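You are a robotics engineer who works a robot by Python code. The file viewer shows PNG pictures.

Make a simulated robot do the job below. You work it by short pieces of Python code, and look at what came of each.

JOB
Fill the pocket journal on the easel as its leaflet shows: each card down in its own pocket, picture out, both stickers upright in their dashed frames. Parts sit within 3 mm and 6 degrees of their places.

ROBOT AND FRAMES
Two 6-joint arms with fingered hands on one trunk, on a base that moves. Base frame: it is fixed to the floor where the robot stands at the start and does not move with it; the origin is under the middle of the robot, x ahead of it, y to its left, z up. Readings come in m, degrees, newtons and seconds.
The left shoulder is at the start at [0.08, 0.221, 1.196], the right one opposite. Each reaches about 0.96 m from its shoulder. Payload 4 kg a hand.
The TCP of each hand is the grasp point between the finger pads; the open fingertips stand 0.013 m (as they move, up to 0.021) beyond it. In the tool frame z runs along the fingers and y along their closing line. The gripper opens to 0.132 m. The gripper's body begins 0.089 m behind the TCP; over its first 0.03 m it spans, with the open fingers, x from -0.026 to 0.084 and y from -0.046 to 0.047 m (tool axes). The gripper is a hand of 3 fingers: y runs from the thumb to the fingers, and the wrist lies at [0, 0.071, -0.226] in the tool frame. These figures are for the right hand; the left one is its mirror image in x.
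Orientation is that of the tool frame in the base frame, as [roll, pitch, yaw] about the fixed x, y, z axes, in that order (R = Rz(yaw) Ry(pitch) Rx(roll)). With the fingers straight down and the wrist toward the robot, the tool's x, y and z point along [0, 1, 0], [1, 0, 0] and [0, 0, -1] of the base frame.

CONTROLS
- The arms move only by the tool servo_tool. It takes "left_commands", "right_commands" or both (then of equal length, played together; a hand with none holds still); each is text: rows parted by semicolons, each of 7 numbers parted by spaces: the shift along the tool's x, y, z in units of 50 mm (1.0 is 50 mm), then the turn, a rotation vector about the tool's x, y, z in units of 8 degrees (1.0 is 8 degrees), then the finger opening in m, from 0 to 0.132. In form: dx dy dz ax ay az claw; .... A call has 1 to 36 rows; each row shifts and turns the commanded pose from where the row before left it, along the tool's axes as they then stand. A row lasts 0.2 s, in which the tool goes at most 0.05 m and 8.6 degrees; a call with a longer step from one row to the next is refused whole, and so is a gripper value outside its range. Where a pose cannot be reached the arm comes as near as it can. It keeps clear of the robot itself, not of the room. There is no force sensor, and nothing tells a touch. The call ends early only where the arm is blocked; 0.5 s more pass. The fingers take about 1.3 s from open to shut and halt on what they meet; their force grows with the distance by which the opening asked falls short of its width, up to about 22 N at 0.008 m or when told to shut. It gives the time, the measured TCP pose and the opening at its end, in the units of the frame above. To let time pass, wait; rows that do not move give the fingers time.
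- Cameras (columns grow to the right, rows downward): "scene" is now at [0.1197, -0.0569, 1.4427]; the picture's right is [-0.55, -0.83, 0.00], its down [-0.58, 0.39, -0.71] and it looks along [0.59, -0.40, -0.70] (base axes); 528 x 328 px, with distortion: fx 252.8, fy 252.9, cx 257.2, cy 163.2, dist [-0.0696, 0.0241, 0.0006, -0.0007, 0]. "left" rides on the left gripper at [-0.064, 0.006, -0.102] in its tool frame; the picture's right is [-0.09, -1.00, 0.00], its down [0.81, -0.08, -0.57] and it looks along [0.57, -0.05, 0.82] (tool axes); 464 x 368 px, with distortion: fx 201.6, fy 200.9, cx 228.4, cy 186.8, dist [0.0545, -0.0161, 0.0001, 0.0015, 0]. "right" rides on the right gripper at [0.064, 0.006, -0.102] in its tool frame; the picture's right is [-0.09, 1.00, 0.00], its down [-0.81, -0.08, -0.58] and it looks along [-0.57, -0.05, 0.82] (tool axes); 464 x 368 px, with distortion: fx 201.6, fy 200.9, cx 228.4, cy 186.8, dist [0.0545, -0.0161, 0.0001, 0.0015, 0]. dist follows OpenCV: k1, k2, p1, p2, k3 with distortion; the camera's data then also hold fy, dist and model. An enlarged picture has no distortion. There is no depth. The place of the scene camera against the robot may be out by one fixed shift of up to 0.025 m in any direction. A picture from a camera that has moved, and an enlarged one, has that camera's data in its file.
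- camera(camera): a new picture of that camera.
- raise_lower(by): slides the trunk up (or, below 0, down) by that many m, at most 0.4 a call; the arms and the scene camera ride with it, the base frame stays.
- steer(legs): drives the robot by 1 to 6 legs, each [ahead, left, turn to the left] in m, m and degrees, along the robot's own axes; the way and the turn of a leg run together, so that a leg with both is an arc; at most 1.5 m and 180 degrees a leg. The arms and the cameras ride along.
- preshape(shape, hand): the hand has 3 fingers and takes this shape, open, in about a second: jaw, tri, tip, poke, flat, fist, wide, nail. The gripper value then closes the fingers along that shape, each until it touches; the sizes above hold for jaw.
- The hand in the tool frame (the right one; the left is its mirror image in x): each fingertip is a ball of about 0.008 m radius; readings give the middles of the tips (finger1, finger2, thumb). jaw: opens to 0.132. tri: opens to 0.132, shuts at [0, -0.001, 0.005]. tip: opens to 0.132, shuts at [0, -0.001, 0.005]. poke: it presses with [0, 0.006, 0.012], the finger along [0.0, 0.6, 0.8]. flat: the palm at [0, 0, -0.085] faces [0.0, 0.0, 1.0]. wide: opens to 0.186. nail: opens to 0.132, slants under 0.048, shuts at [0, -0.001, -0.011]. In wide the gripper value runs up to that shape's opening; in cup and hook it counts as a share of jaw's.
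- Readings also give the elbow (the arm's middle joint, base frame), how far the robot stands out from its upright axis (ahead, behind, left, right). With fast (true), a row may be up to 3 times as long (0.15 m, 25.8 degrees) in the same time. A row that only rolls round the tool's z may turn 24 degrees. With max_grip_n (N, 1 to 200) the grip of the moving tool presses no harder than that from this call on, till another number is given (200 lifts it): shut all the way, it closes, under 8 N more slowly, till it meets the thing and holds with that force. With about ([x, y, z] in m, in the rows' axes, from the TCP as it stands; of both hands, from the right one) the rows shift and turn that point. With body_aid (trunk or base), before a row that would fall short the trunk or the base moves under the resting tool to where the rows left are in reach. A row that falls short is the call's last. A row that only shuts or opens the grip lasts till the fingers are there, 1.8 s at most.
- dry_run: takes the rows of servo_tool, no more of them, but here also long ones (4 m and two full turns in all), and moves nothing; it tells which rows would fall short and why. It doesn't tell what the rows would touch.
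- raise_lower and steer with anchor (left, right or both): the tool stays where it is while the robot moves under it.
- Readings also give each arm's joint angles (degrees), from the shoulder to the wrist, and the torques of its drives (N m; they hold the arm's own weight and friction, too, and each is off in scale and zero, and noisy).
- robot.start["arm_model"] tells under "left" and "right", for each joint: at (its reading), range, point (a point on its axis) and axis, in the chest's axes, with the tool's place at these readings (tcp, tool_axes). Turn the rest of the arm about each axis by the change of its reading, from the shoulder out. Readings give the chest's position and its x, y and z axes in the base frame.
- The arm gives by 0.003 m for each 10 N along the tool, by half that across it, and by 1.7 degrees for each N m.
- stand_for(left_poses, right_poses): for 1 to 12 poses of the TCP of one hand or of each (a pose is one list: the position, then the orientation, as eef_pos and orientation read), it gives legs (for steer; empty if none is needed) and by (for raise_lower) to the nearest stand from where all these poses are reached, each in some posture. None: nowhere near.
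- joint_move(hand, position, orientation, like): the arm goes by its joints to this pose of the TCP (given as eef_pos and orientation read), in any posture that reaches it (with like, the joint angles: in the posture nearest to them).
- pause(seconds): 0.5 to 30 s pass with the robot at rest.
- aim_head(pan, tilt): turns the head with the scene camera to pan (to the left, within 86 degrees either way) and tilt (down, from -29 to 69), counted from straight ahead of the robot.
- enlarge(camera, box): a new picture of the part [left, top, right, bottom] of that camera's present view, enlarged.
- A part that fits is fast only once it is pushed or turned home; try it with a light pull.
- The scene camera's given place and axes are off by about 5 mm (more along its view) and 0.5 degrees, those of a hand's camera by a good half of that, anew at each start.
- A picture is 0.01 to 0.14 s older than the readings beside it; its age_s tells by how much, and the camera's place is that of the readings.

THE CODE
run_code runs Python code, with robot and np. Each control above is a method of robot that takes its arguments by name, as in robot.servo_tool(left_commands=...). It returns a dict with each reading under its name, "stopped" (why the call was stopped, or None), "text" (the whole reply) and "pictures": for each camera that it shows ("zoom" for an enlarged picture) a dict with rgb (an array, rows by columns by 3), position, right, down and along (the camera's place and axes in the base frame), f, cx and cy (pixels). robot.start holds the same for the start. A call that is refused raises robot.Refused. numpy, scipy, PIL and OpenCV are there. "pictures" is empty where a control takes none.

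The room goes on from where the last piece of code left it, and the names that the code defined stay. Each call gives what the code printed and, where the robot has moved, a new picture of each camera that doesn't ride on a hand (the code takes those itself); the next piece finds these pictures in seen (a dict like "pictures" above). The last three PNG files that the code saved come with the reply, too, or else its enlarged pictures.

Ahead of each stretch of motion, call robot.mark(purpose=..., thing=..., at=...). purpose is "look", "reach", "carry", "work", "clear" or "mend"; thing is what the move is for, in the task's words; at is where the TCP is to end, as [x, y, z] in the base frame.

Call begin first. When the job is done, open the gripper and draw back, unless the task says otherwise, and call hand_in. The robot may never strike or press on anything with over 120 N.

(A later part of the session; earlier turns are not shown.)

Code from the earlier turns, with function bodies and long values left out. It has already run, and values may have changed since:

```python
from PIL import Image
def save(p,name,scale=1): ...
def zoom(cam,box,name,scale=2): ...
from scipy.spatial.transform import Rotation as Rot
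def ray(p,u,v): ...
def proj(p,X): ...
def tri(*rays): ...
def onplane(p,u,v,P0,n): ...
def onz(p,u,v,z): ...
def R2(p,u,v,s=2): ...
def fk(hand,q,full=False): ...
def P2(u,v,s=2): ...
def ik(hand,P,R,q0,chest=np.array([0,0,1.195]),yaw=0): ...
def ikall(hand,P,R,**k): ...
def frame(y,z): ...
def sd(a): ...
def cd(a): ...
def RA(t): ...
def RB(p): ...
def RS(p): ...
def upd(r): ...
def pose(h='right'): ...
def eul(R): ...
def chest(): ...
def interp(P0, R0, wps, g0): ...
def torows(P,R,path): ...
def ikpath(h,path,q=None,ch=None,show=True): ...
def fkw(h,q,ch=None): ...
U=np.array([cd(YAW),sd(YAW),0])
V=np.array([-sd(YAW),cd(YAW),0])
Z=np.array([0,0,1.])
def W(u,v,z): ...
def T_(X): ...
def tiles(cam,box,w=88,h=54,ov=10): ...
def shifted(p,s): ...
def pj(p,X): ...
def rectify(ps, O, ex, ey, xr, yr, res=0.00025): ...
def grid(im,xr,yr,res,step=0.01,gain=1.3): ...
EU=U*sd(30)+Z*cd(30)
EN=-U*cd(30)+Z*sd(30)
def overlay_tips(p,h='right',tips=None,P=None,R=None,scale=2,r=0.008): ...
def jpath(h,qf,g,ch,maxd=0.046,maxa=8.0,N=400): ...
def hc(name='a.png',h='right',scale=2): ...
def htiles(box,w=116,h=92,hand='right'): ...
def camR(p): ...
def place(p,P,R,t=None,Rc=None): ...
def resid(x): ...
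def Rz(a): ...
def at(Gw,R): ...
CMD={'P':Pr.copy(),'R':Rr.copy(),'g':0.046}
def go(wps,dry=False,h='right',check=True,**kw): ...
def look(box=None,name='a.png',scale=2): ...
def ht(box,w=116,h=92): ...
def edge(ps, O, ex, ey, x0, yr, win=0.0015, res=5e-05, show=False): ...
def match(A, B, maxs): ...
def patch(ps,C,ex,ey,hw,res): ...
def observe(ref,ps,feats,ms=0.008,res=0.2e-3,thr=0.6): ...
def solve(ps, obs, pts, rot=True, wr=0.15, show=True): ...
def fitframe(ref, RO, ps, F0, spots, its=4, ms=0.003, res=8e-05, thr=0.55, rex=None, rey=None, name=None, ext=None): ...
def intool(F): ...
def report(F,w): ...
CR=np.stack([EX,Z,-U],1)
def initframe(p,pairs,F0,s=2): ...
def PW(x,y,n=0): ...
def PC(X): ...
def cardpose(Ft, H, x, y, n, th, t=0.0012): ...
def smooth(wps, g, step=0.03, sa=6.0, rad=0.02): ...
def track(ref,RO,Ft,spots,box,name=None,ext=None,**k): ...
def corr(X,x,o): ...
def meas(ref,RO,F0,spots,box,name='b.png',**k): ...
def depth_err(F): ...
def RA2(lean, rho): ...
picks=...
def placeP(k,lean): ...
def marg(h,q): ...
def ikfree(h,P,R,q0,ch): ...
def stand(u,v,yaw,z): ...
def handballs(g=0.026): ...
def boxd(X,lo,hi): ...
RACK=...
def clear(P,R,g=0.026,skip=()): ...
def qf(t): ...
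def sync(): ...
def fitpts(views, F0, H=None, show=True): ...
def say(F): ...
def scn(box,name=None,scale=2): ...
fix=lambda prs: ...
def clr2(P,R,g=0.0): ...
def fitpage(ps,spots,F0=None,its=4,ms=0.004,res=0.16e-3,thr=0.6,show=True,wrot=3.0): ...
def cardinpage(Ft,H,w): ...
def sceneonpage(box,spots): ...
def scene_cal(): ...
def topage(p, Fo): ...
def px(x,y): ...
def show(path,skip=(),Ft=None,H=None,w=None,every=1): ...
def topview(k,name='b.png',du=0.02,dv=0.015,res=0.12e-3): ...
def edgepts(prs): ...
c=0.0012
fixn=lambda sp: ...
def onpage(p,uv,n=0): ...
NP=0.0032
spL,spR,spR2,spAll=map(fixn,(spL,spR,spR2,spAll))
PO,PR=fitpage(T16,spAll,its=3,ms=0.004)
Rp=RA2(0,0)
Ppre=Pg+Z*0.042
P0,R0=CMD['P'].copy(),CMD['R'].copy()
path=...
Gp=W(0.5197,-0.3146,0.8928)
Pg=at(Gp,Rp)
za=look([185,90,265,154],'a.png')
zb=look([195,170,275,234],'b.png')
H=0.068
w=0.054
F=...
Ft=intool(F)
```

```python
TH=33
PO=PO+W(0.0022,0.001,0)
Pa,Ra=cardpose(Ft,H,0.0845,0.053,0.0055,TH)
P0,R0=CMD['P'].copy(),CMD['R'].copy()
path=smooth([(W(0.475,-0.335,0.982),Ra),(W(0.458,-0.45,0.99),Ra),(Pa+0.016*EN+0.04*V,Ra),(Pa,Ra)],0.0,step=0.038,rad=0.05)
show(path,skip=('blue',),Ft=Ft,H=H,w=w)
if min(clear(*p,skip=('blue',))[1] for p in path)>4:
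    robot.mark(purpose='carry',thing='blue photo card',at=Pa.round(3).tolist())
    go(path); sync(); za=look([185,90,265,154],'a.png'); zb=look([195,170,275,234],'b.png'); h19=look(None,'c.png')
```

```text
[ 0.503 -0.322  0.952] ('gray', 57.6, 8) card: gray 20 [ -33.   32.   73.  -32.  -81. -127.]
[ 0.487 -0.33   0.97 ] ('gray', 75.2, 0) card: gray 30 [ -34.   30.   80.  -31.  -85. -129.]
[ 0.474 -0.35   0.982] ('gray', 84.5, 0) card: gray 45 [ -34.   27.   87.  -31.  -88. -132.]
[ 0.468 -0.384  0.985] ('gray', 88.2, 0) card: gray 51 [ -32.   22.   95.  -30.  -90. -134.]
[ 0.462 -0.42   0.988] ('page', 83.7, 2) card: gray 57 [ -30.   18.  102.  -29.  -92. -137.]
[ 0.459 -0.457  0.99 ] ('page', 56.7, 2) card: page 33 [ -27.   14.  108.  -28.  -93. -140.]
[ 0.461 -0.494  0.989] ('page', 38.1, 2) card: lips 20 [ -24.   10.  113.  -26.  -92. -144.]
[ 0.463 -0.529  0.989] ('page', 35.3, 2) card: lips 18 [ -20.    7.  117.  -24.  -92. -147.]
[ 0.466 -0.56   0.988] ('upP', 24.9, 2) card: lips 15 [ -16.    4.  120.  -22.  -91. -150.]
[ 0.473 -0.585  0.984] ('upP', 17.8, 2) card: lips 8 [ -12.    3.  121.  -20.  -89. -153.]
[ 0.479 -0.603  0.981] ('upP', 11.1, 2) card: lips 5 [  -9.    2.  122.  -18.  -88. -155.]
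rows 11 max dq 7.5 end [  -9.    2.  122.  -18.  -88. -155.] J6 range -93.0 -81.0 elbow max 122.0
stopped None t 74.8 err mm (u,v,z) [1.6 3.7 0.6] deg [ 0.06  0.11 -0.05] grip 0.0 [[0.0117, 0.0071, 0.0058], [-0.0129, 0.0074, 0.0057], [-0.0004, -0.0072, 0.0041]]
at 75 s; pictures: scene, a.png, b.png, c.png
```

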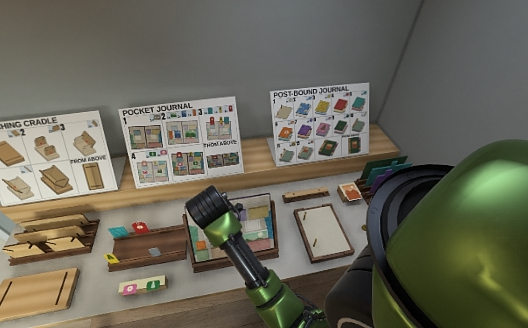

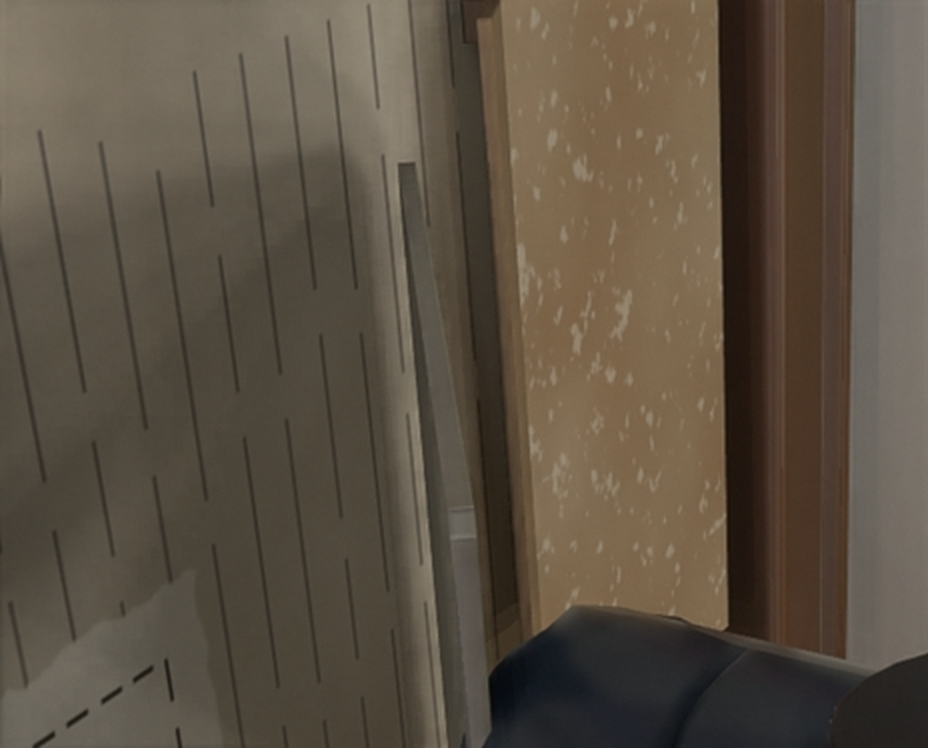

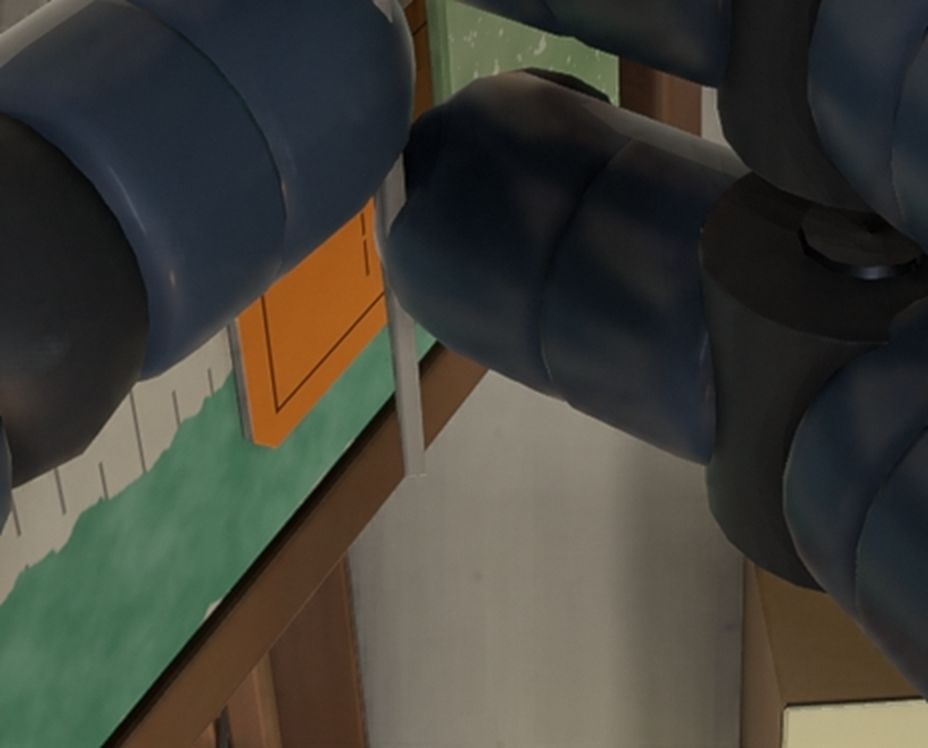

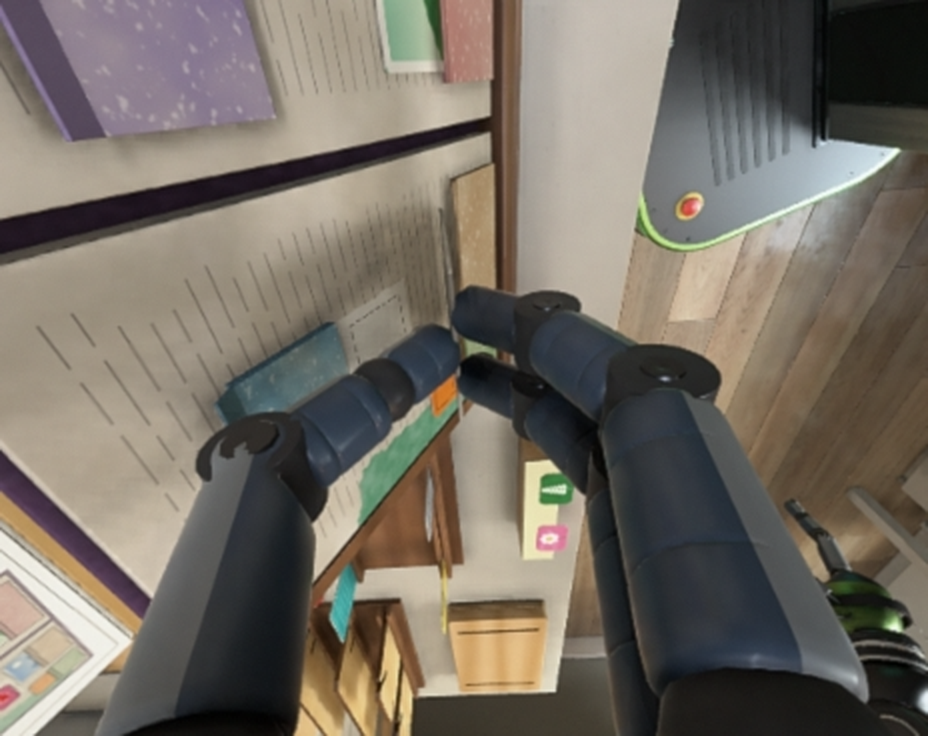

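```python
spM=[(0.084,0.0845,0,0.005),(0.084,0.111,0,0.004),(0.105,0.022,NP,0.008),(0.085,0.022,NP,0.008),(0.152,0.147,NP,0.007),(0.152,0.129,NP,0.007),(0.17,0.14,NP,0.007),(0.157,0.022,NP,0.008),(0.08,0.129,NP,0.006),(0.012,0.09,0,0.009)]
T19=ht([0,0,290,280]); PO,PR=fitpage(T19,spM,its=4,ms=0.005)
F,_=fitpts([(za,edgepts([((w/2,-c),(471,505),(445,508)),((w/2-c,0),(474,535),(450,538)),((w/2,-H+c),(415,161),(399,163))]),False),(zb,edgepts([((-w/2+c,0),(425,475),(407,477))]),False)],(CMD['P']+CMD['R']@Ft[0],CMD['R']@Ft[1]),H)
Ft=intool(F); cardinpage(Ft,H,w); print('wall',onpage(za,(466,42)))
Fo=fitpage([scn([190,195,280,251]),scn([190,215,280,271])],spL+spR,F0=(PO,PR),ms=0.007,wrot=30,thr=0.75)
zs19=scn([205,228,245,256],'b.png')
```

```text
page scores [0.94, 0.9, 0.94, 0.94, 0.92, 0.92, 0.0, 0.93, 0.86, 0.69] res [0.03 0.03 0.05 0.03 0.05 0.04 0.12 0.06 0.05] 
 origin [ 0.4603 -0.5175  0.864 ] turn deg (page axes) [-0.07 -0.03 -0.11]
res [1.3 1.6 1.8 1.6 0.7 0.7 1.  1. ] scene shift [0. 0. 0.] H 68.0
top [ 0.4803 -0.5995  0.9817] lean back -3.3 roll left -0.3 yaw -0.3
f1 ball centre in card axes (right,up,out) mm [12.  -4.8  6.7]
f2 ball centre in card axes (right,up,out) mm [-12.5  -4.7   7.6]
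th ball centre in card axes (right,up,out) mm [-0.4 -4.1 -7.4]
lower left [54.5 55.9  3.2]
lower right [108.5  55.7   3.3]
top mid [ 81.7 112.6  40.7]
wall [112.6999  40.0443   0.    ]
page scores [0.55, 0.0, 0.0, 0.0, 0.0, 0.0, 0.14, 0.0, 0.9, 0.66, 0.11, 0.84, 0.89, 0.9, 0.87, 0.85, 0.0, 0.92, 0.91, 0.09, 0.94, 0.93] res [0.1  0.05 0.18 0.17 0.04 0.09 0.01 0.06 0.13 0.17] 
 origin [ 0.4641 -0.5203  0.863 ] turn deg (page axes) [-0.01 -0.01 -0.02]
at 75 s; pictures: b.png
```

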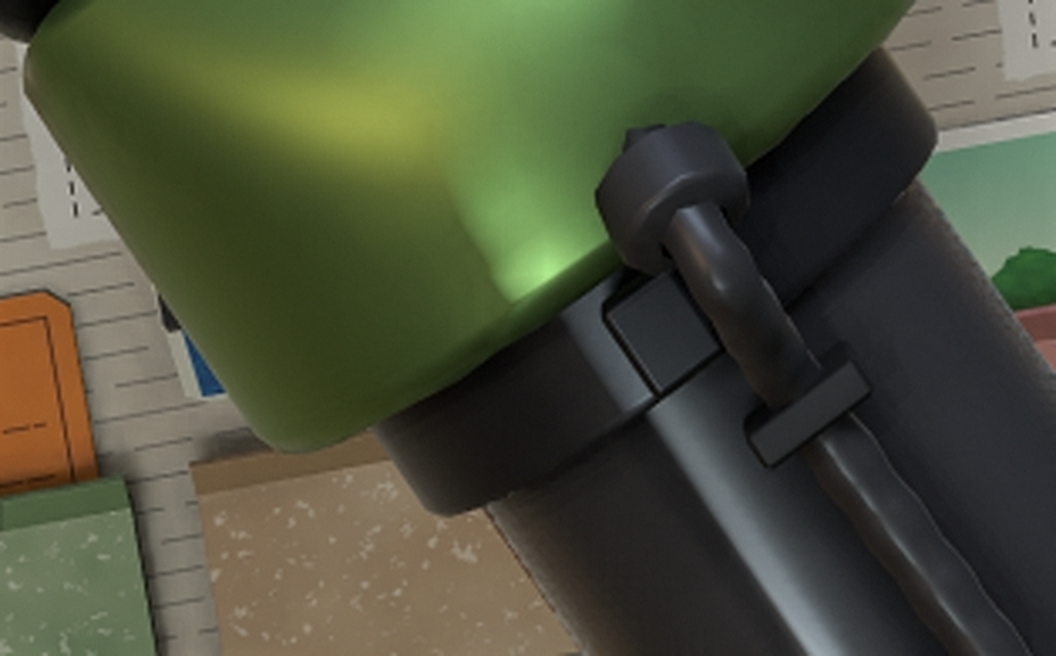

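```python
def lowedge(Ft,H): return PC(CMD['P']+CMD['R']@(Ft[0]+Ft[1]@np.array([0,-H,-0.0012])))
xc=0.0847
P1,R1=cardpose(Ft,H,xc,0.047,0.0014,TH); print(clear(P1,R1,0,skip=('blue',)))
go([(P1,R1,0.0,0.004)])
PO,PR=fitpage(ht([0,0,290,280]),spM,its=3,ms=0.004,show=False); e=lowedge(Ft,H); print(e*1000)
P2_,R2_=cardpose(Ft,H,xc,0.0412,0.0003,TH); print(clear(P2_,R2_,0,skip=('blue',)))
if abs(e[0]-xc)>0.0005:
    P1,R1=cardpose(Ft,H,xc,0.045,0.001,TH); go([(P1,R1,0.0,0.004)])
    PO,PR=fitpage(ht([0,0,290,280]),spM,its=3,ms=0.004,show=False); e=lowedge(Ft,H); print(e*1000)
    P2_,R2_=cardpose(Ft,H,xc,0.0412,0.0003,TH)
go([(P2_,R2_,0.0,0.003)])
PO,PR=fitpage(ht([0,0,290,280]),spM,its=3,ms=0.004,show=False); print(lowedge(Ft,H)*1000)
za=look([185,75,265,139],'b.png'); xr=(0.088,0.128);yr=(0.025,0.06)
Image.fromarray(grid(rectify([za],PW(0,0,0.0005),PR[:,0],PR[:,1],xr,yr,0.05e-3),xr,yr,0.05e-3,0.002,1.6)).save('a.png')
```

```text
('upP', 5.5, 2)
rows 3 max dq 0.8 end [ -10.    2.  120.  -18.  -87. -155.] J6 range -88.0 -87.0 elbow max 121.0
stopped None t 76.6 err mm (u,v,z) [ 0.2  0.1 -1.8] deg [ 0.2   0.19 -0.26] grip 0.0 [[0.0117, 0.0071, 0.0058], [-0.0129, 0.0074, 0.0057], [-0.0004, -0.0072, 0.0041]]
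[83.8245 46.2064  1.4045]
('upP', 4.4, 2)
rows 1 max dq 0.7 end [ -10.    1.  120.  -19.  -87. -155.] J6 range -87.0 -87.0 elbow max 120.0
stopped None t 77.3 err mm (u,v,z) [-1.4 -0.2 -0.6] deg [-0.22  0.12  0.25] grip 0.0 [[0.0117, 0.0071, 0.0058], [-0.0129, 0.0074, 0.0057], [-0.0004, -0.0072, 0.0041]]
[86.0896 45.0038  1.2039]
rows 2 max dq 0.8 end [ -10.    1.  120.  -18.  -87. -154.] J6 range -87.0 -87.0 elbow max 120.0
stopped None t 78.0 err mm (u,v,z) [0.2 0.1 0.9] deg [-0.26  0.06  0.37] grip 0.0 [[0.0117, 0.0071, 0.0058], [-0.0129, 0.0074, 0.0057], [-0.0004, -0.0072, 0.0041]]
[84.4296 42.1544  0.4838]
at 78 s; pictures: scene, b.png, a.png
```

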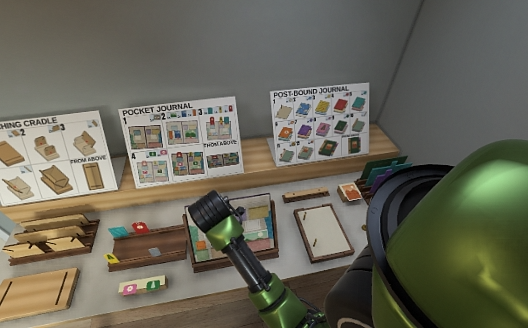

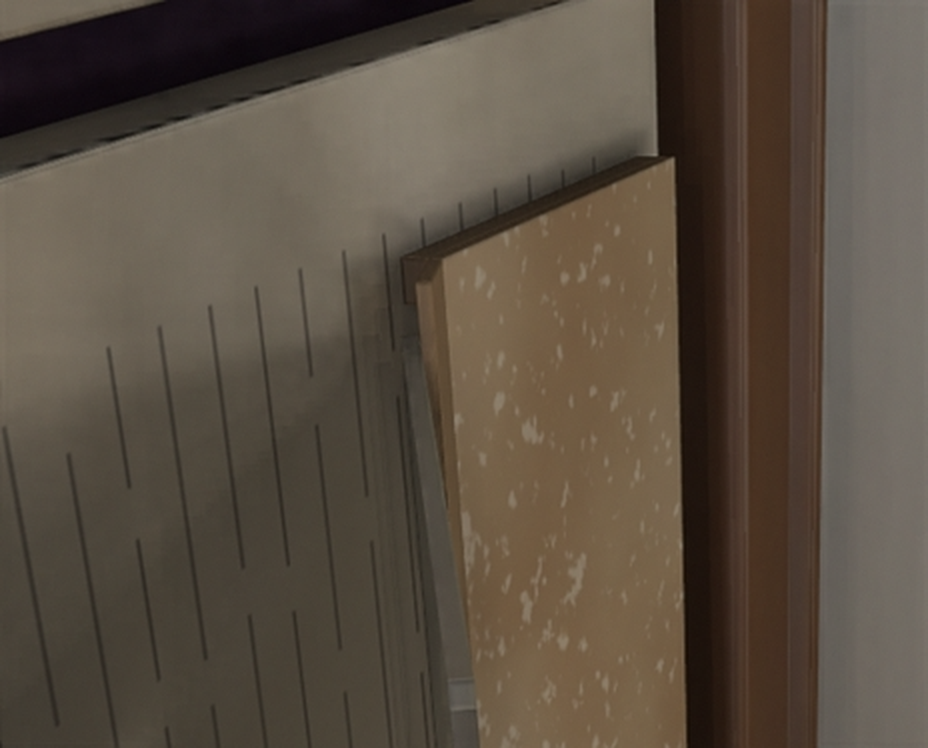

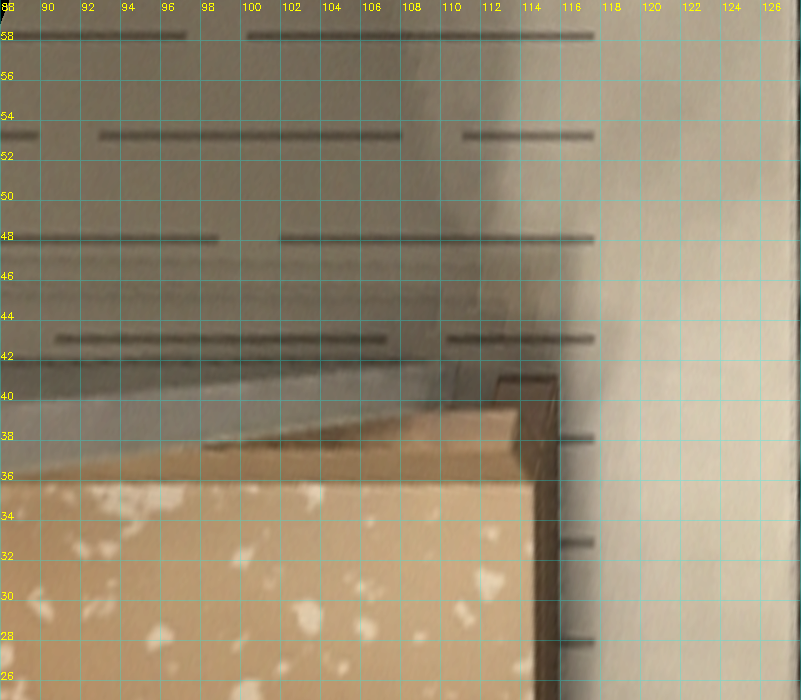

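```python
P0,R0=CMD['P'].copy(),CMD['R'].copy()
Pe=P0+0.018*EU+0.002*EN
robot.mark(purpose='clear',thing='blue photo card',at=Pe.round(3).tolist())
go([(P0,R0,0.004,0.01),(Pe,R0,0.004,0.005)])
h20=look()
```

```text
rows 5 max dq 0.7 end [  -9.    3.  121.  -18.  -89. -155.] J6 range -89.0 -87.0 elbow max 121.0
stopped None t 80.0 err mm (u,v,z) [ 1.1  0.2 -0.3] deg [-0.26 -0.04 -0.13] grip 0.004 [[0.0114, 0.0105, 0.0039], [-0.0119, 0.01, 0.0063], [0.0004, -0.0108, 0.0045]]
at 80 s; pictures: scene, a.png
```

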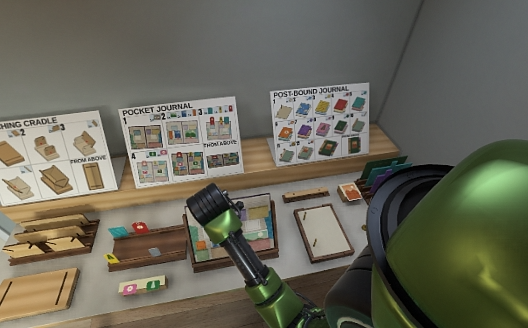

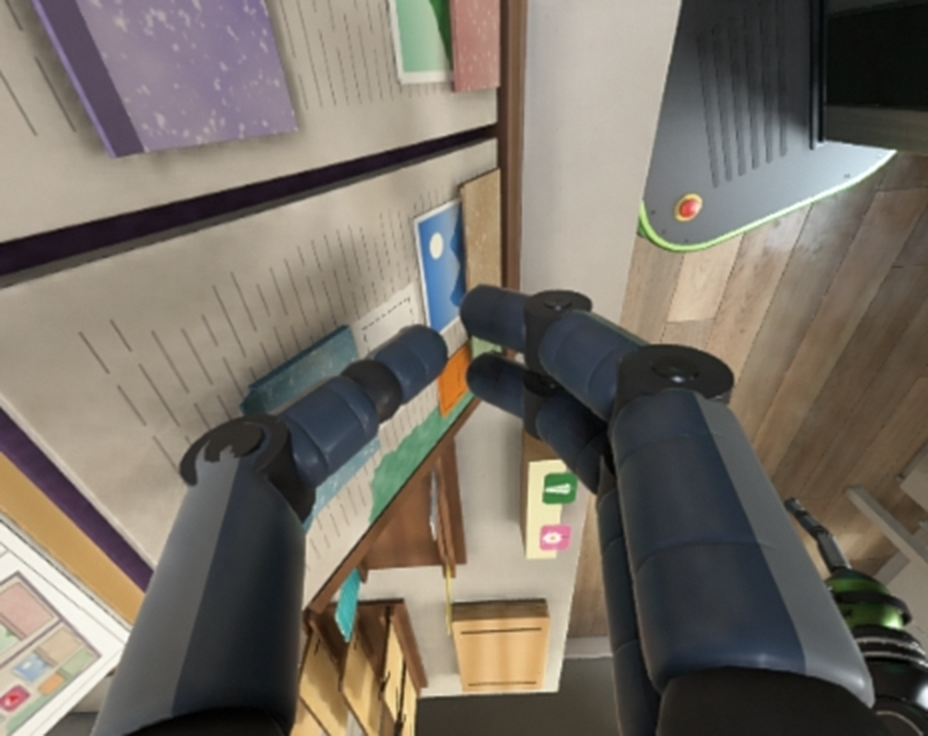

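```python
RACK.pop('blue'); sync()
Rp=RA2(0,18); Gp=W(0.6195,-0.326,0.903); Pg=at(Gp,Rp); Ppre=Pg-Rp[:,2]*0.045
P0,R0=CMD['P'].copy(),CMD['R'].copy()
path=smooth([(P0+0.018*EN+0.03*V,R0),(W(0.474,-0.43,0.99),RA2(0,4)),(W(0.55,-0.345,0.975),RA2(0,12)),(Ppre,Rp)],0.022,step=0.046,rad=0.06)
path[0]=(path[0][0],path[0][1],0.004)
show(path); print(clear(Pg,Rp,0.016,skip=('red',)))
for k,x_ in (('red',0.0625),('yel',0.162),('teal',0.222)):
    for rho in (10,18):
        q,e=ik('right',placeP(k,14),RA2(14,rho),[10,25,0,105,10,-105,-155],**chest()); q2,e2=ik('right',W(*picks[k]),RA2(0,rho),[-25,40,0,55,-20,-55,-120],**chest()); print(k,rho,q.round(0),round(e,4),q2.round(0),round(e2,4))
if min(clear(*p)[1] for p in path)>8:
    robot.mark(purpose='reach',thing='red tag',at=Pg.round(3).tolist())
    go(path); sync(); T18=topview('red'); zs=scn([176,188,290,274],'c.png')
```

```text
[ 0.475 -0.582  0.991] ('upP', 20.4, 2)  [ -13.    4.  121.  -20.  -91. -153.]
[ 0.47  -0.551  0.993] ('upP', 22.6, 1)  [ -17.    6.  119.  -22.  -92. -149.]
[ 0.471 -0.512  0.992] ('page', 25.6, 1)  [ -21.    9.  115.  -24.  -91. -145.]
[ 0.473 -0.469  0.991] ('page', 36.2, 2)  [ -24.   13.  109.  -26.  -91. -140.]
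[ 0.481 -0.427  0.989] ('page', 66.1, 2)  [ -27.   17.  103.  -26.  -89. -136.]
[ 0.508 -0.392  0.983] ('page', 59.6, 16)  [ -26.   22.   95.  -25.  -83. -133.]
[ 0.536 -0.361  0.978] ('page', 52.4, 16)  [ -25.   26.   86.  -23.  -78. -131.]
[ 0.567 -0.345  0.969] ('page', 50.9, 16)  [ -23.   30.   78.  -20.  -72. -130.]
[ 0.597 -0.342  0.958] ('red', 33.1, 0)  [ -21.   32.   72.  -18.  -66. -130.]
[ 0.619 -0.341  0.95 ] ('red', 25.7, 8)  [ -19.   34.   67.  -16.  -61. -130.]
('teal', 34.9, 4)
red 10 [   1.   25.    0.  108.   -2. -105. -155.] 0.0 [ -22.   40.    0.   50.  -25.  -57. -125.] 0.0
red 18 [   4.   22.    0.  110.    5. -103. -151.] 0.0 [ -20.   35.    0.   57.  -19.  -53. -125.] 0.0
yel 10 [  13.   21.    0.  114.    3. -108. -164.] 0.0 [ -34.   40.    0.   49.  -31.  -62. -112.] 0.0
yel 18 [  17.   20.    0.  114.   11. -105. -160.] 0.0 [ -33.   35.    0.   58.  -27.  -58. -111.] 0.0
teal 10 [  20.   20.    0.  115.    7. -109. -170.] 0.0 [ -27.   59.    0.   12.  -37.  -41. -105.] 0.0126
teal 18 [  24.   19.    0.  115.   15. -107. -166.] 0.0 [ -25.   56.    0.   18.  -31.  -38. -108.] 0.0
rows 10 max dq 8.6 end [ -19.   34.   67.  -16.  -61. -130.] J6 range -92.0 -61.0 elbow max 121.0
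stopped None t 82.9 err mm (u,v,z) [-0.7  0.8 -1.8] deg [0.1  0.38 0.12] grip 0.0215 [[0.0112, 0.0191, 0.0048], [-0.012, 0.0185, 0.0066], [0.0003, -0.0202, 0.0032]]
at 83 s; pictures: scene, b.png, c.png
```

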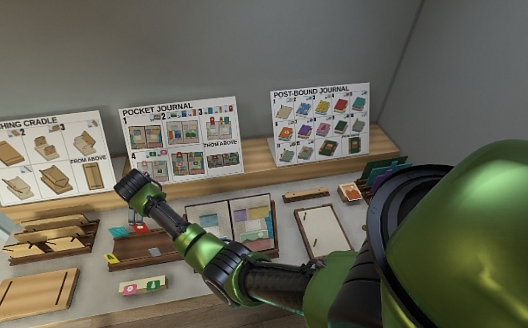

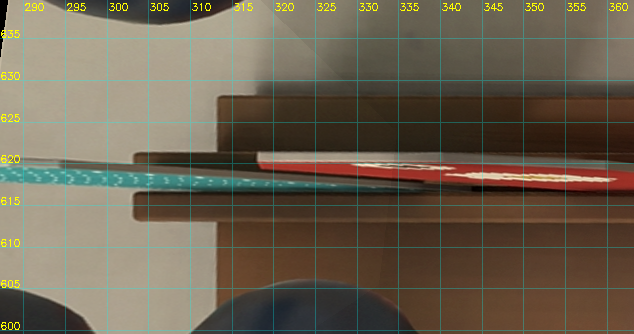

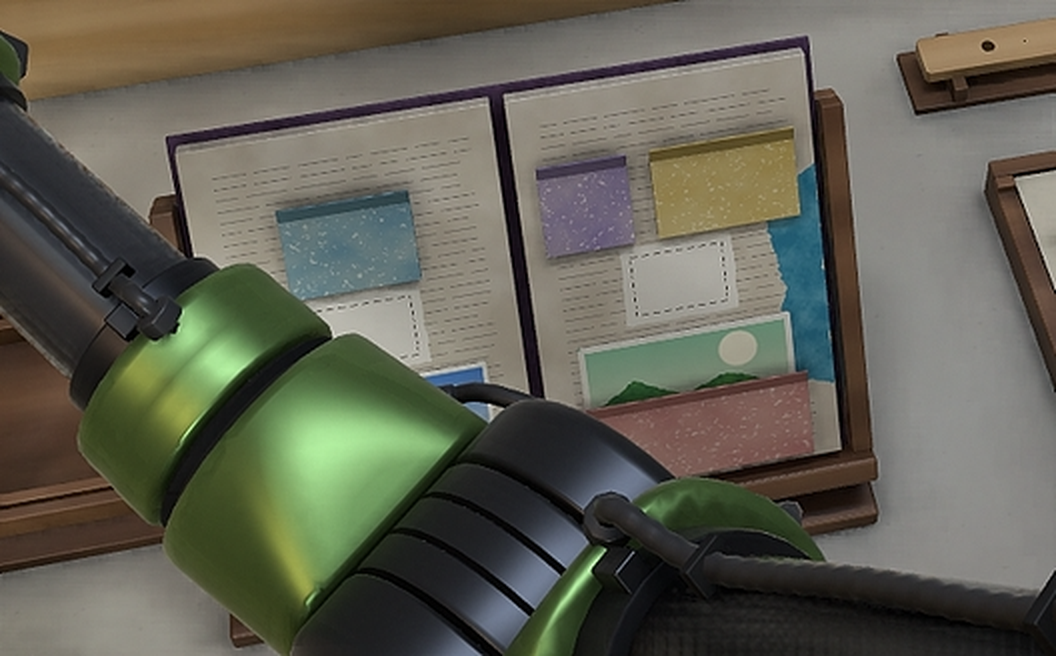

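```python
Gp=W(0.6202,-0.3290,0.9030); Pg=at(Gp,Rp)
go([(Pg-Rp[:,2]*0.02,Rp,0.016,0.03),(Pg,Rp,0.016,0.01),(Pg,Rp,0.0,0.01)],max_grip_n=6)
robot.mark(purpose='carry',thing='red tag',at=placeP('red',10).round(3).tolist())
go([(Pg+Z*0.008,Rp,0.0,0.01),(Pg+Z*0.04-U*0.002,Rp,0.0,0.017)]); sync()
za=look([175,60,275,140],'a.png'); zb=look([190,130,280,202],'b.png'); zc=look([190,170,280,242],'c.png')
```

```text
rows 4 max dq 5.6 end [ -19.   35.   58.  -18.  -54. -126.] J6 range -57.0 -54.0 elbow max 63.0
stopped None t 85.1 err mm (u,v,z) [-0.6  0.6  1.1] deg [ 0.   -0.1   0.27] grip 0.0 [[0.0116, 0.0072, 0.0056], [-0.0116, 0.0063, 0.0049], [0.0002, -0.0079, 0.0033]]
rows 3 max dq 2.9 end [ -20.   35.   65.  -17.  -60. -129.] J6 range -60.0 -55.0 elbow max 65.0
stopped None t 86.2 err mm (u,v,z) [-0.9  0.6  1.3] deg [ 0.   -0.19  0.24] grip 0.0 [[0.0116, 0.0072, 0.0056], [-0.0124, 0.0057, 0.0055], [0.0006, -0.0065, 0.0039]]
at 86 s; pictures: scene, a.png, b.png, c.png
```

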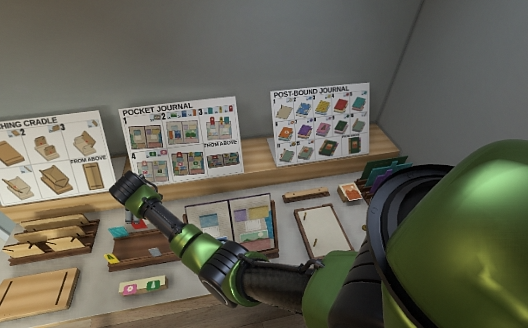

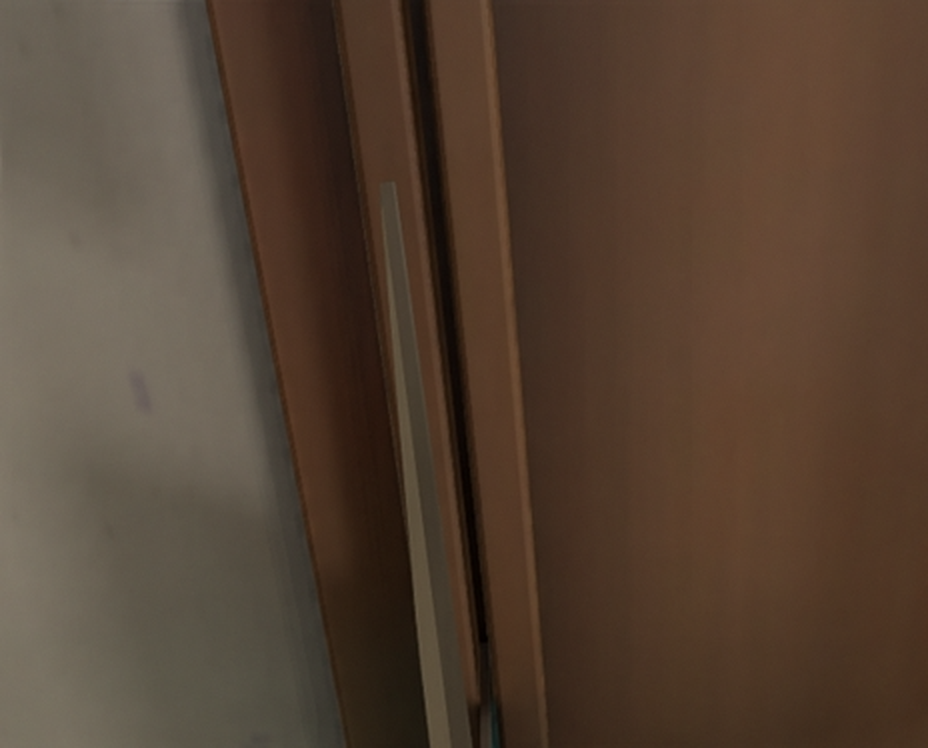

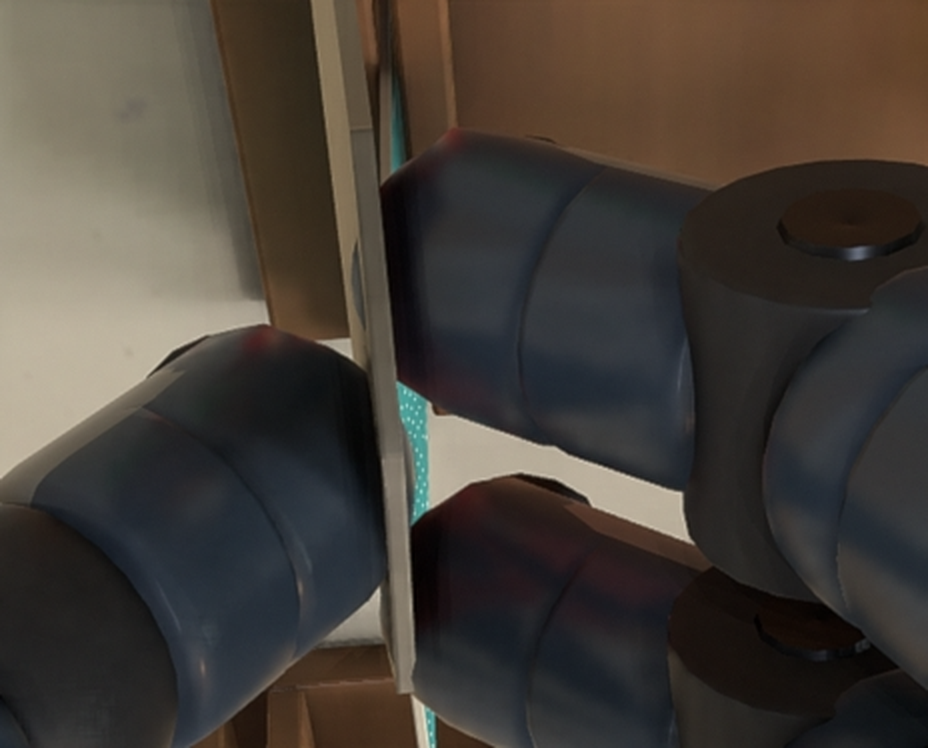

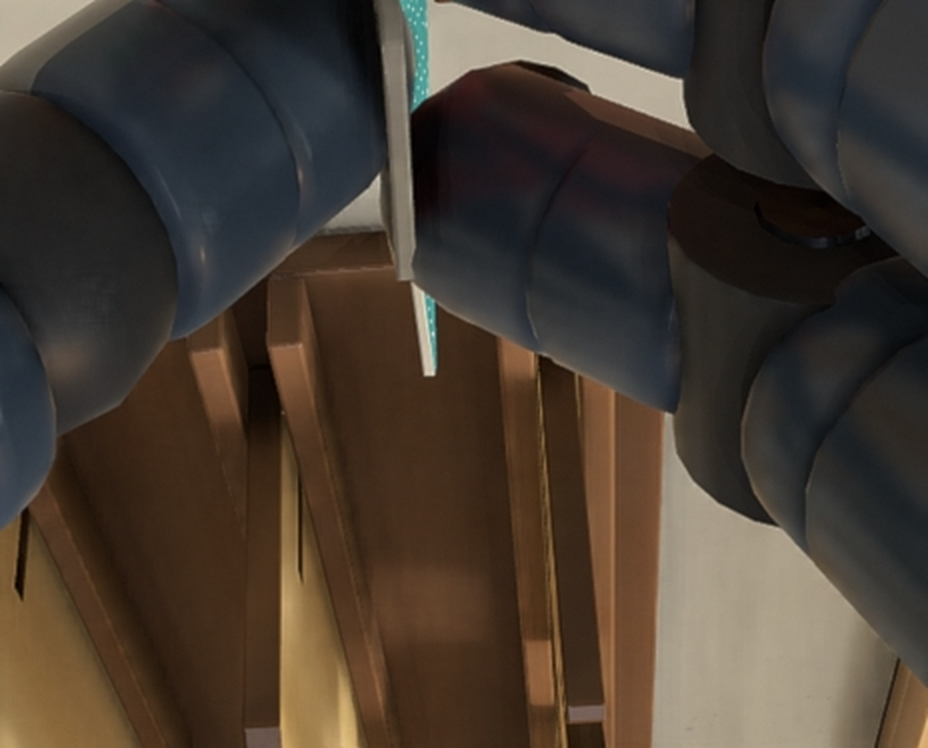

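```python
zs=scn([118,200,158,228],'a.png')
zl3=scn([205,112,237,142],'b.png')
```

```text
at 86 s; pictures: a.png, b.png
```

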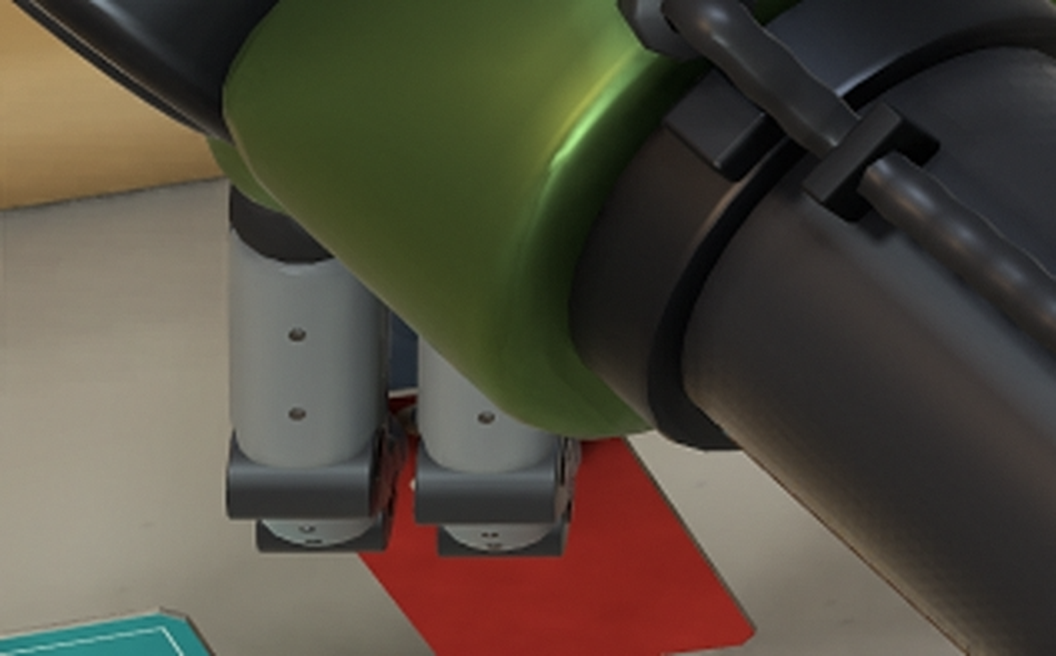

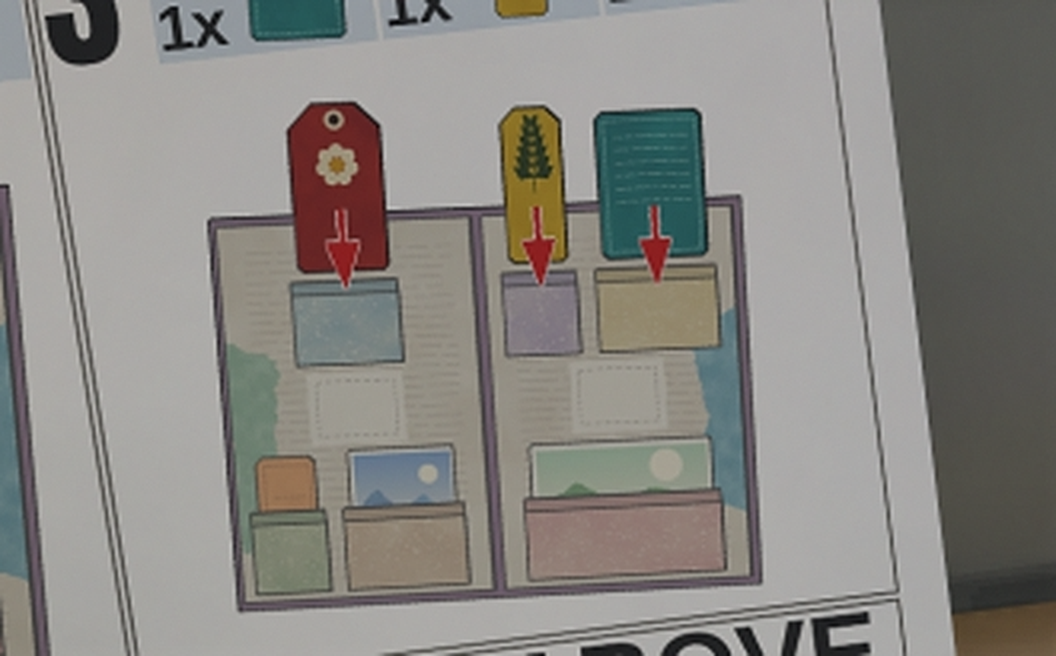

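```python
H=0.084;w=0.046
F,_=fitpts([(za,edgepts([((w/2,-H+0.0025),(395,182),(381,184))]),False),(zb,edgepts([((w/2,-0.012),(373,127),(352,130)),((0.011,0),(403,455),(383,457)),((-0.011,0),(414,690),(398,693))]),False)],(W(0.618,-0.329,0.953),CR),H)
Ft=intool(F); TH=21
Pa,Ra=cardpose(Ft,H,0.0625,0.171,0.006,TH)
Pi,Ri=cardpose(Ft,H,0.0625,0.154,0.0003,TH); print(clear(Pi,Ri,0.005,skip=('red',)))
P0,R0=CMD['P'].copy(),CMD['R'].copy()
Rm=Rot.from_matrix([R0,Ra]).mean().as_matrix()
path=smooth([(W(0.59,-0.345,1.02),R0),(Pa+0.02*EN+0.13*V,Rm),(Pa+0.012*EN+0.035*V,Ra),(Pa,Ra)],0.0,step=0.038,rad=0.06)
show(path,skip=('red',),Ft=Ft,H=H,w=w)
```

```text
res [0.6 0.6 0.7 0.8 1.  0.8 1.4 1.4] scene shift [0. 0. 0.] H 84.0
top [ 0.6163 -0.3281  0.9528] lean back -4.1 roll left -0.0 yaw -2.9
f1 ball centre in card axes (right,up,out) mm [ 12.  -12.4   6.9]
f2 ball centre in card axes (right,up,out) mm [-10.9  -5.    6.2]
th ball centre in card axes (right,up,out) mm [ 1.3 -8.4 -6.5]
('page', 27.0, 0)
[ 0.611 -0.334  0.965] ('shelf', 55.9, 2) card: teal 34 [ -20.   34.   70.  -16.  -64. -130.]
[ 0.602 -0.339  0.989] ('page', 62.0, 16) card: teal 41 [ -20.   33.   76.  -16.  -68. -131.]
[ 0.592 -0.347  1.013] ('page', 66.4, 16) card: teal 60 [ -20.   32.   82.  -15.  -73. -132.]
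[ 0.58  -0.366  1.036] ('page', 71.1, 16) card: gray 87 [ -19.   30.   88.  -13.  -79. -135.]
[ 0.566 -0.392  1.056] ('page', 81.8, 16) card: page 90 [ -17.   29.   95.  -11.  -85. -137.]
[ 0.553 -0.42   1.077] ('page', 74.3, 8) card: page 62 [ -15.   28.  102.   -9.  -91. -140.]
[ 0.541 -0.448  1.096] ('page', 67.1, 8) card: page 36 [ -13.   27.  107.   -6.  -97. -142.]
[ 0.538 -0.481  1.102] ('page', 60.1, 0) card: page 19 [  -9.   26.  110.   -3. -101. -144.]
[ 0.54  -0.514  1.101] ('page', 53.9, 0) card: page 19 [  -5.   25.  112.    1. -103. -147.]
[ 0.543 -0.542  1.099] ('page', 51.4, 0) card: lips 13 [  -1.   25.  112.    4. -105. -149.]
[ 0.548 -0.567  1.097] ('page', 48.1, 0) card: lips 10 [   2.   24.  112.    6. -106. -151.]
[ 0.553 -0.584  1.094] ('page', 45.1, 0) card: page 7 [   5.   24.  112.    7. -105. -153.]
at 86 s; pictures: none, as the robot has not moved
```

```python
robot.mark(purpose='carry',thing='red tag',at=Pa.round(3).tolist())
go(path); sync(); za=look([175,60,275,140],'a.png'); zb=look([190,130,280,202],'b.png'); h21=look(None,'c.png')
```

```text
rows 12 max dq 7.0 end [   5.   24.  112.    7. -105. -153.] J6 range -106.0 -64.0 elbow max 112.0
stopped None t 89.9 err mm (u,v,z) [-0.9  1.3  1.3] deg [-0.05 -0.07 -0.25] grip 0.0 [[0.0116, 0.0072, 0.0056], [-0.012, 0.0053, 0.0047], [0.0006, -0.0065, 0.0039]]
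at 90 s; pictures: scene, a.png, b.png, c.png
```

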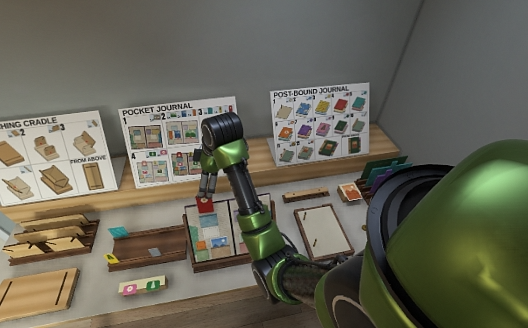

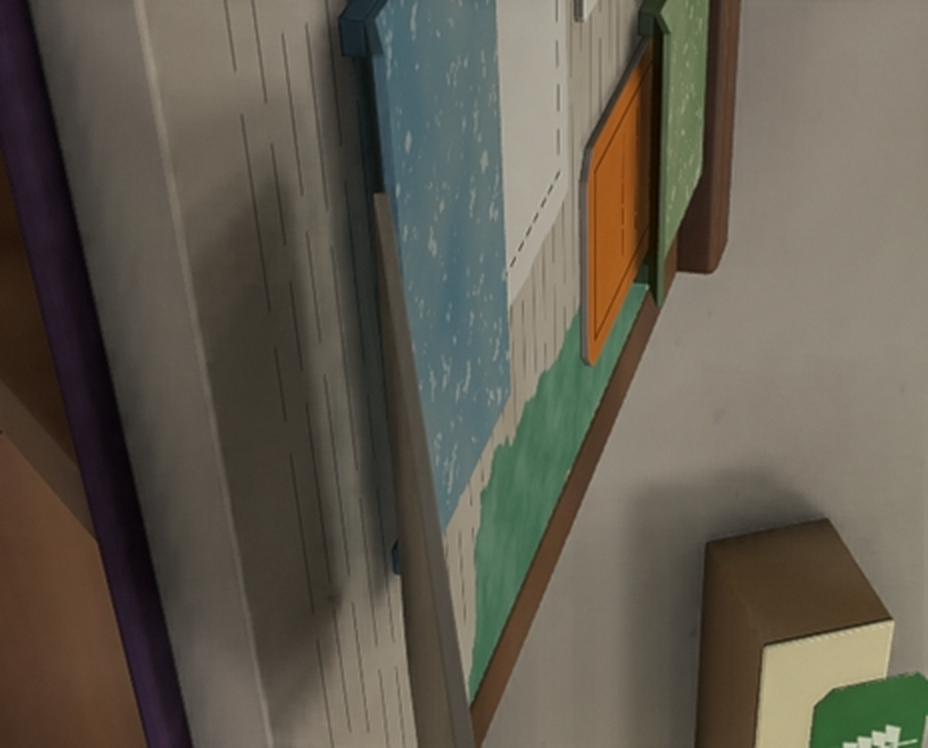

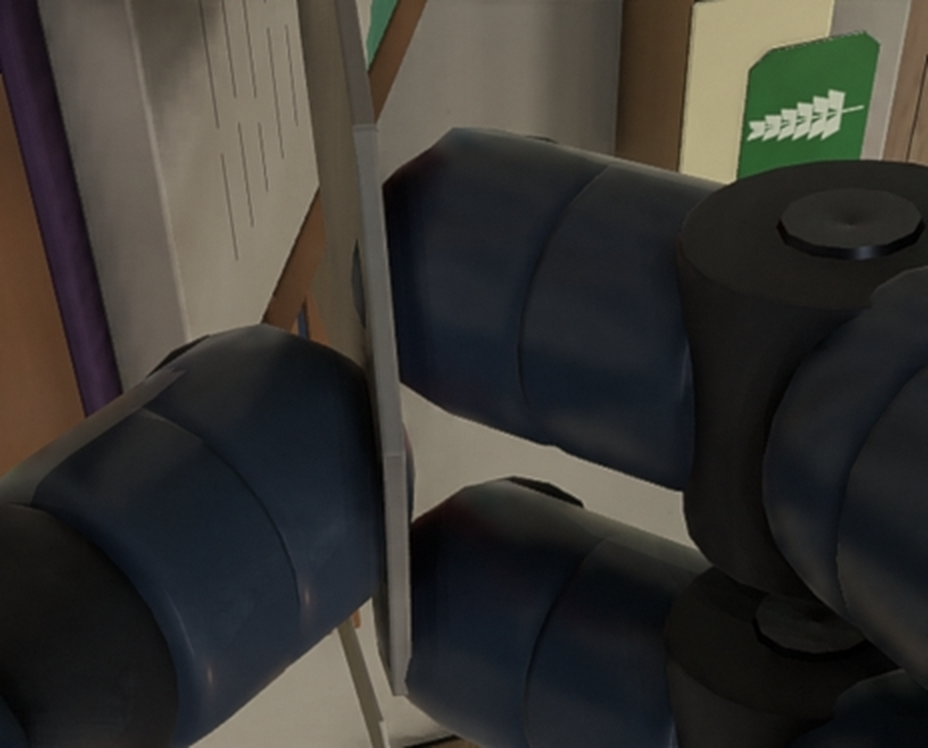

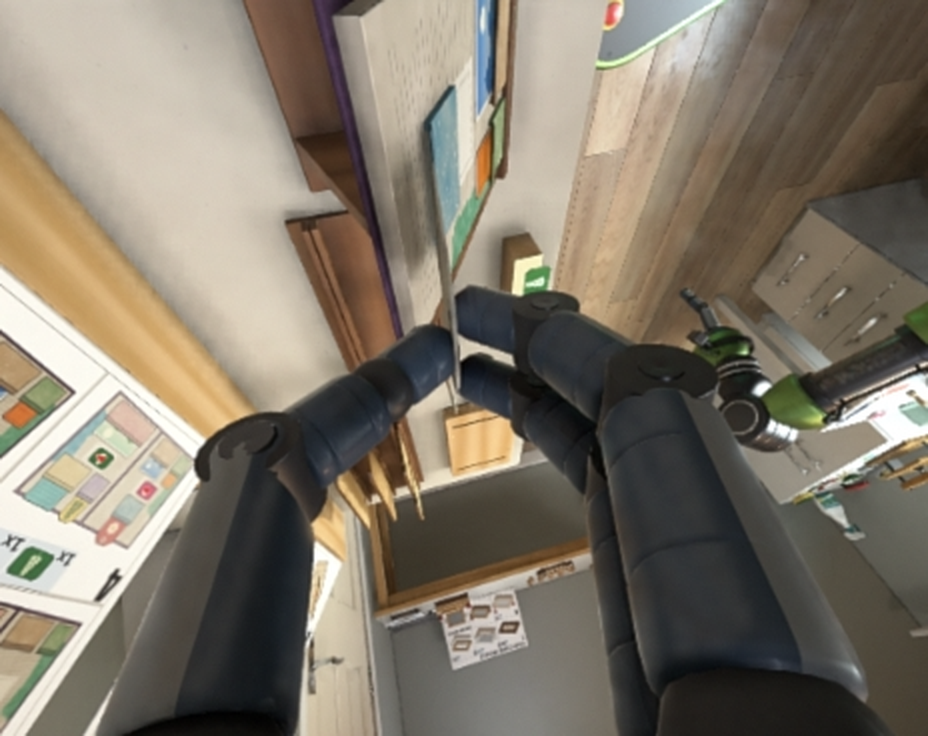

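```python
F,_=fitpts([(za,edgepts([((w/2,-H+0.0025),(388,192),(374,194))]),False),(zb,edgepts([((w/2,-0.012),(374,124),(353,127)),((0.011,0),(402,455),(383,457)),((-0.011,0),(407,693),(392,696))]),False)],(CMD['P']+CMD['R']@Ft[0],CMD['R']@Ft[1]),H)
Ft=intool(F)
spU=[(0.044,0.0845,0,0.005),(0.084,0.0845,0,0.005),(0.08,0.147,NP,0.006),(0.08,0.129,NP,0.006),(0.062,0.138,NP,0.008),(0.045,0.129,NP,0.006),(0.064,0.022,NP,0.008),(0.085,0.022,NP,0.008),(0.025,0.022,NP,0.009),(0.016,0.125,0,0.008),(0.022,0.085,0,0.009)]
def coarse(ps,prs):
    # shift the page by a few hand-picked points first
    A=np.zeros((3,3));b=np.zeros(3)
    for p,L,uv in prs:
        o,d=R2(p,*uv);M=np.eye(3)-np.outer(d,d);A+=M;b+=M@(o-PW(*L))
    A+=np.eye(3)*0.02; return np.linalg.solve(A,b)
d=coarse(None,[(za,(0.0865,0.156,0),(342,56)),(za,(0.0385,0.156,0),(394,545)),(za,(0.0105,0.071,0.0012),(594,366))]); print(T_(d)*1000)
T21=ht([190,0,290,160],80,64)
PO,PR=fitpage(T21,spU,F0=(PO+d,PR),its=5,ms=0.008,thr=0.5); cardinpage(Ft,H,w)
Fo=fitpage([scn([180,195,268,249]),scn([180,215,268,269])],spL,F0=(PO,PR),ms=0.007,wrot=30,thr=0.75)
q=topage(scn([188,192,228,222]),Fo); xr=(0.025,0.1);yr=(0.14,0.2)
Image.fromarray(grid(rectify([q],PW(0,0,0.007),PR[:,0],PR[:,1],xr,yr,0.08e-3),xr,yr,0.08e-3,0.005,1.6)).save('a.png')
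```

```text
res [0.6 0.7 1.2 0.7 1.6 1.4 1.9 1.8] scene shift [0. 0. 0.] H 84.0
top [ 0.5529 -0.581   1.0993] lean back 8.5 roll left -1.0 yaw -1.8
f1 ball centre in card axes (right,up,out) mm [ 12.  -12.5   7.1]
f2 ball centre in card axes (right,up,out) mm [-10.4  -4.8   6.2]
th ball centre in card axes (right,up,out) mm [ 1.  -8.7 -6.2]
[ 0.4138  0.0801 -0.4519]
page scores [0.79, 0.88, 0.95, 0.93, 0.91, 0.85, 0.74, 0.81, 0.76, 0.85, 0.79] res [0.01 0.01 0.01 0.01 0.01 0.02 0.01 0.01 0.02 0.05 0.04] 
 origin [ 0.4617 -0.5184  0.8642] turn deg (page axes) [ 0.04 -0.05 -0.11]
lower left [ 37.7 172.2   6. ]
lower right [ 83.7 171.1   6.9]
top mid [ 62.1 249.8  37.3]
page scores [0.9, 0.93, 0.89, 0.89, 0.94, 0.92, 0.89, 0.92, 0.92, 0.92, 0.92, 0.95] res [0.04 0.07 0.05 0.05 0.07 0.11 0.04 0.05 0.04 0.07 0.04 0.06] 
 origin [ 0.4634 -0.5205  0.8641] turn deg (page axes) [ 0.   -0.01  0.02]
at 90 s; pictures: a.png
```

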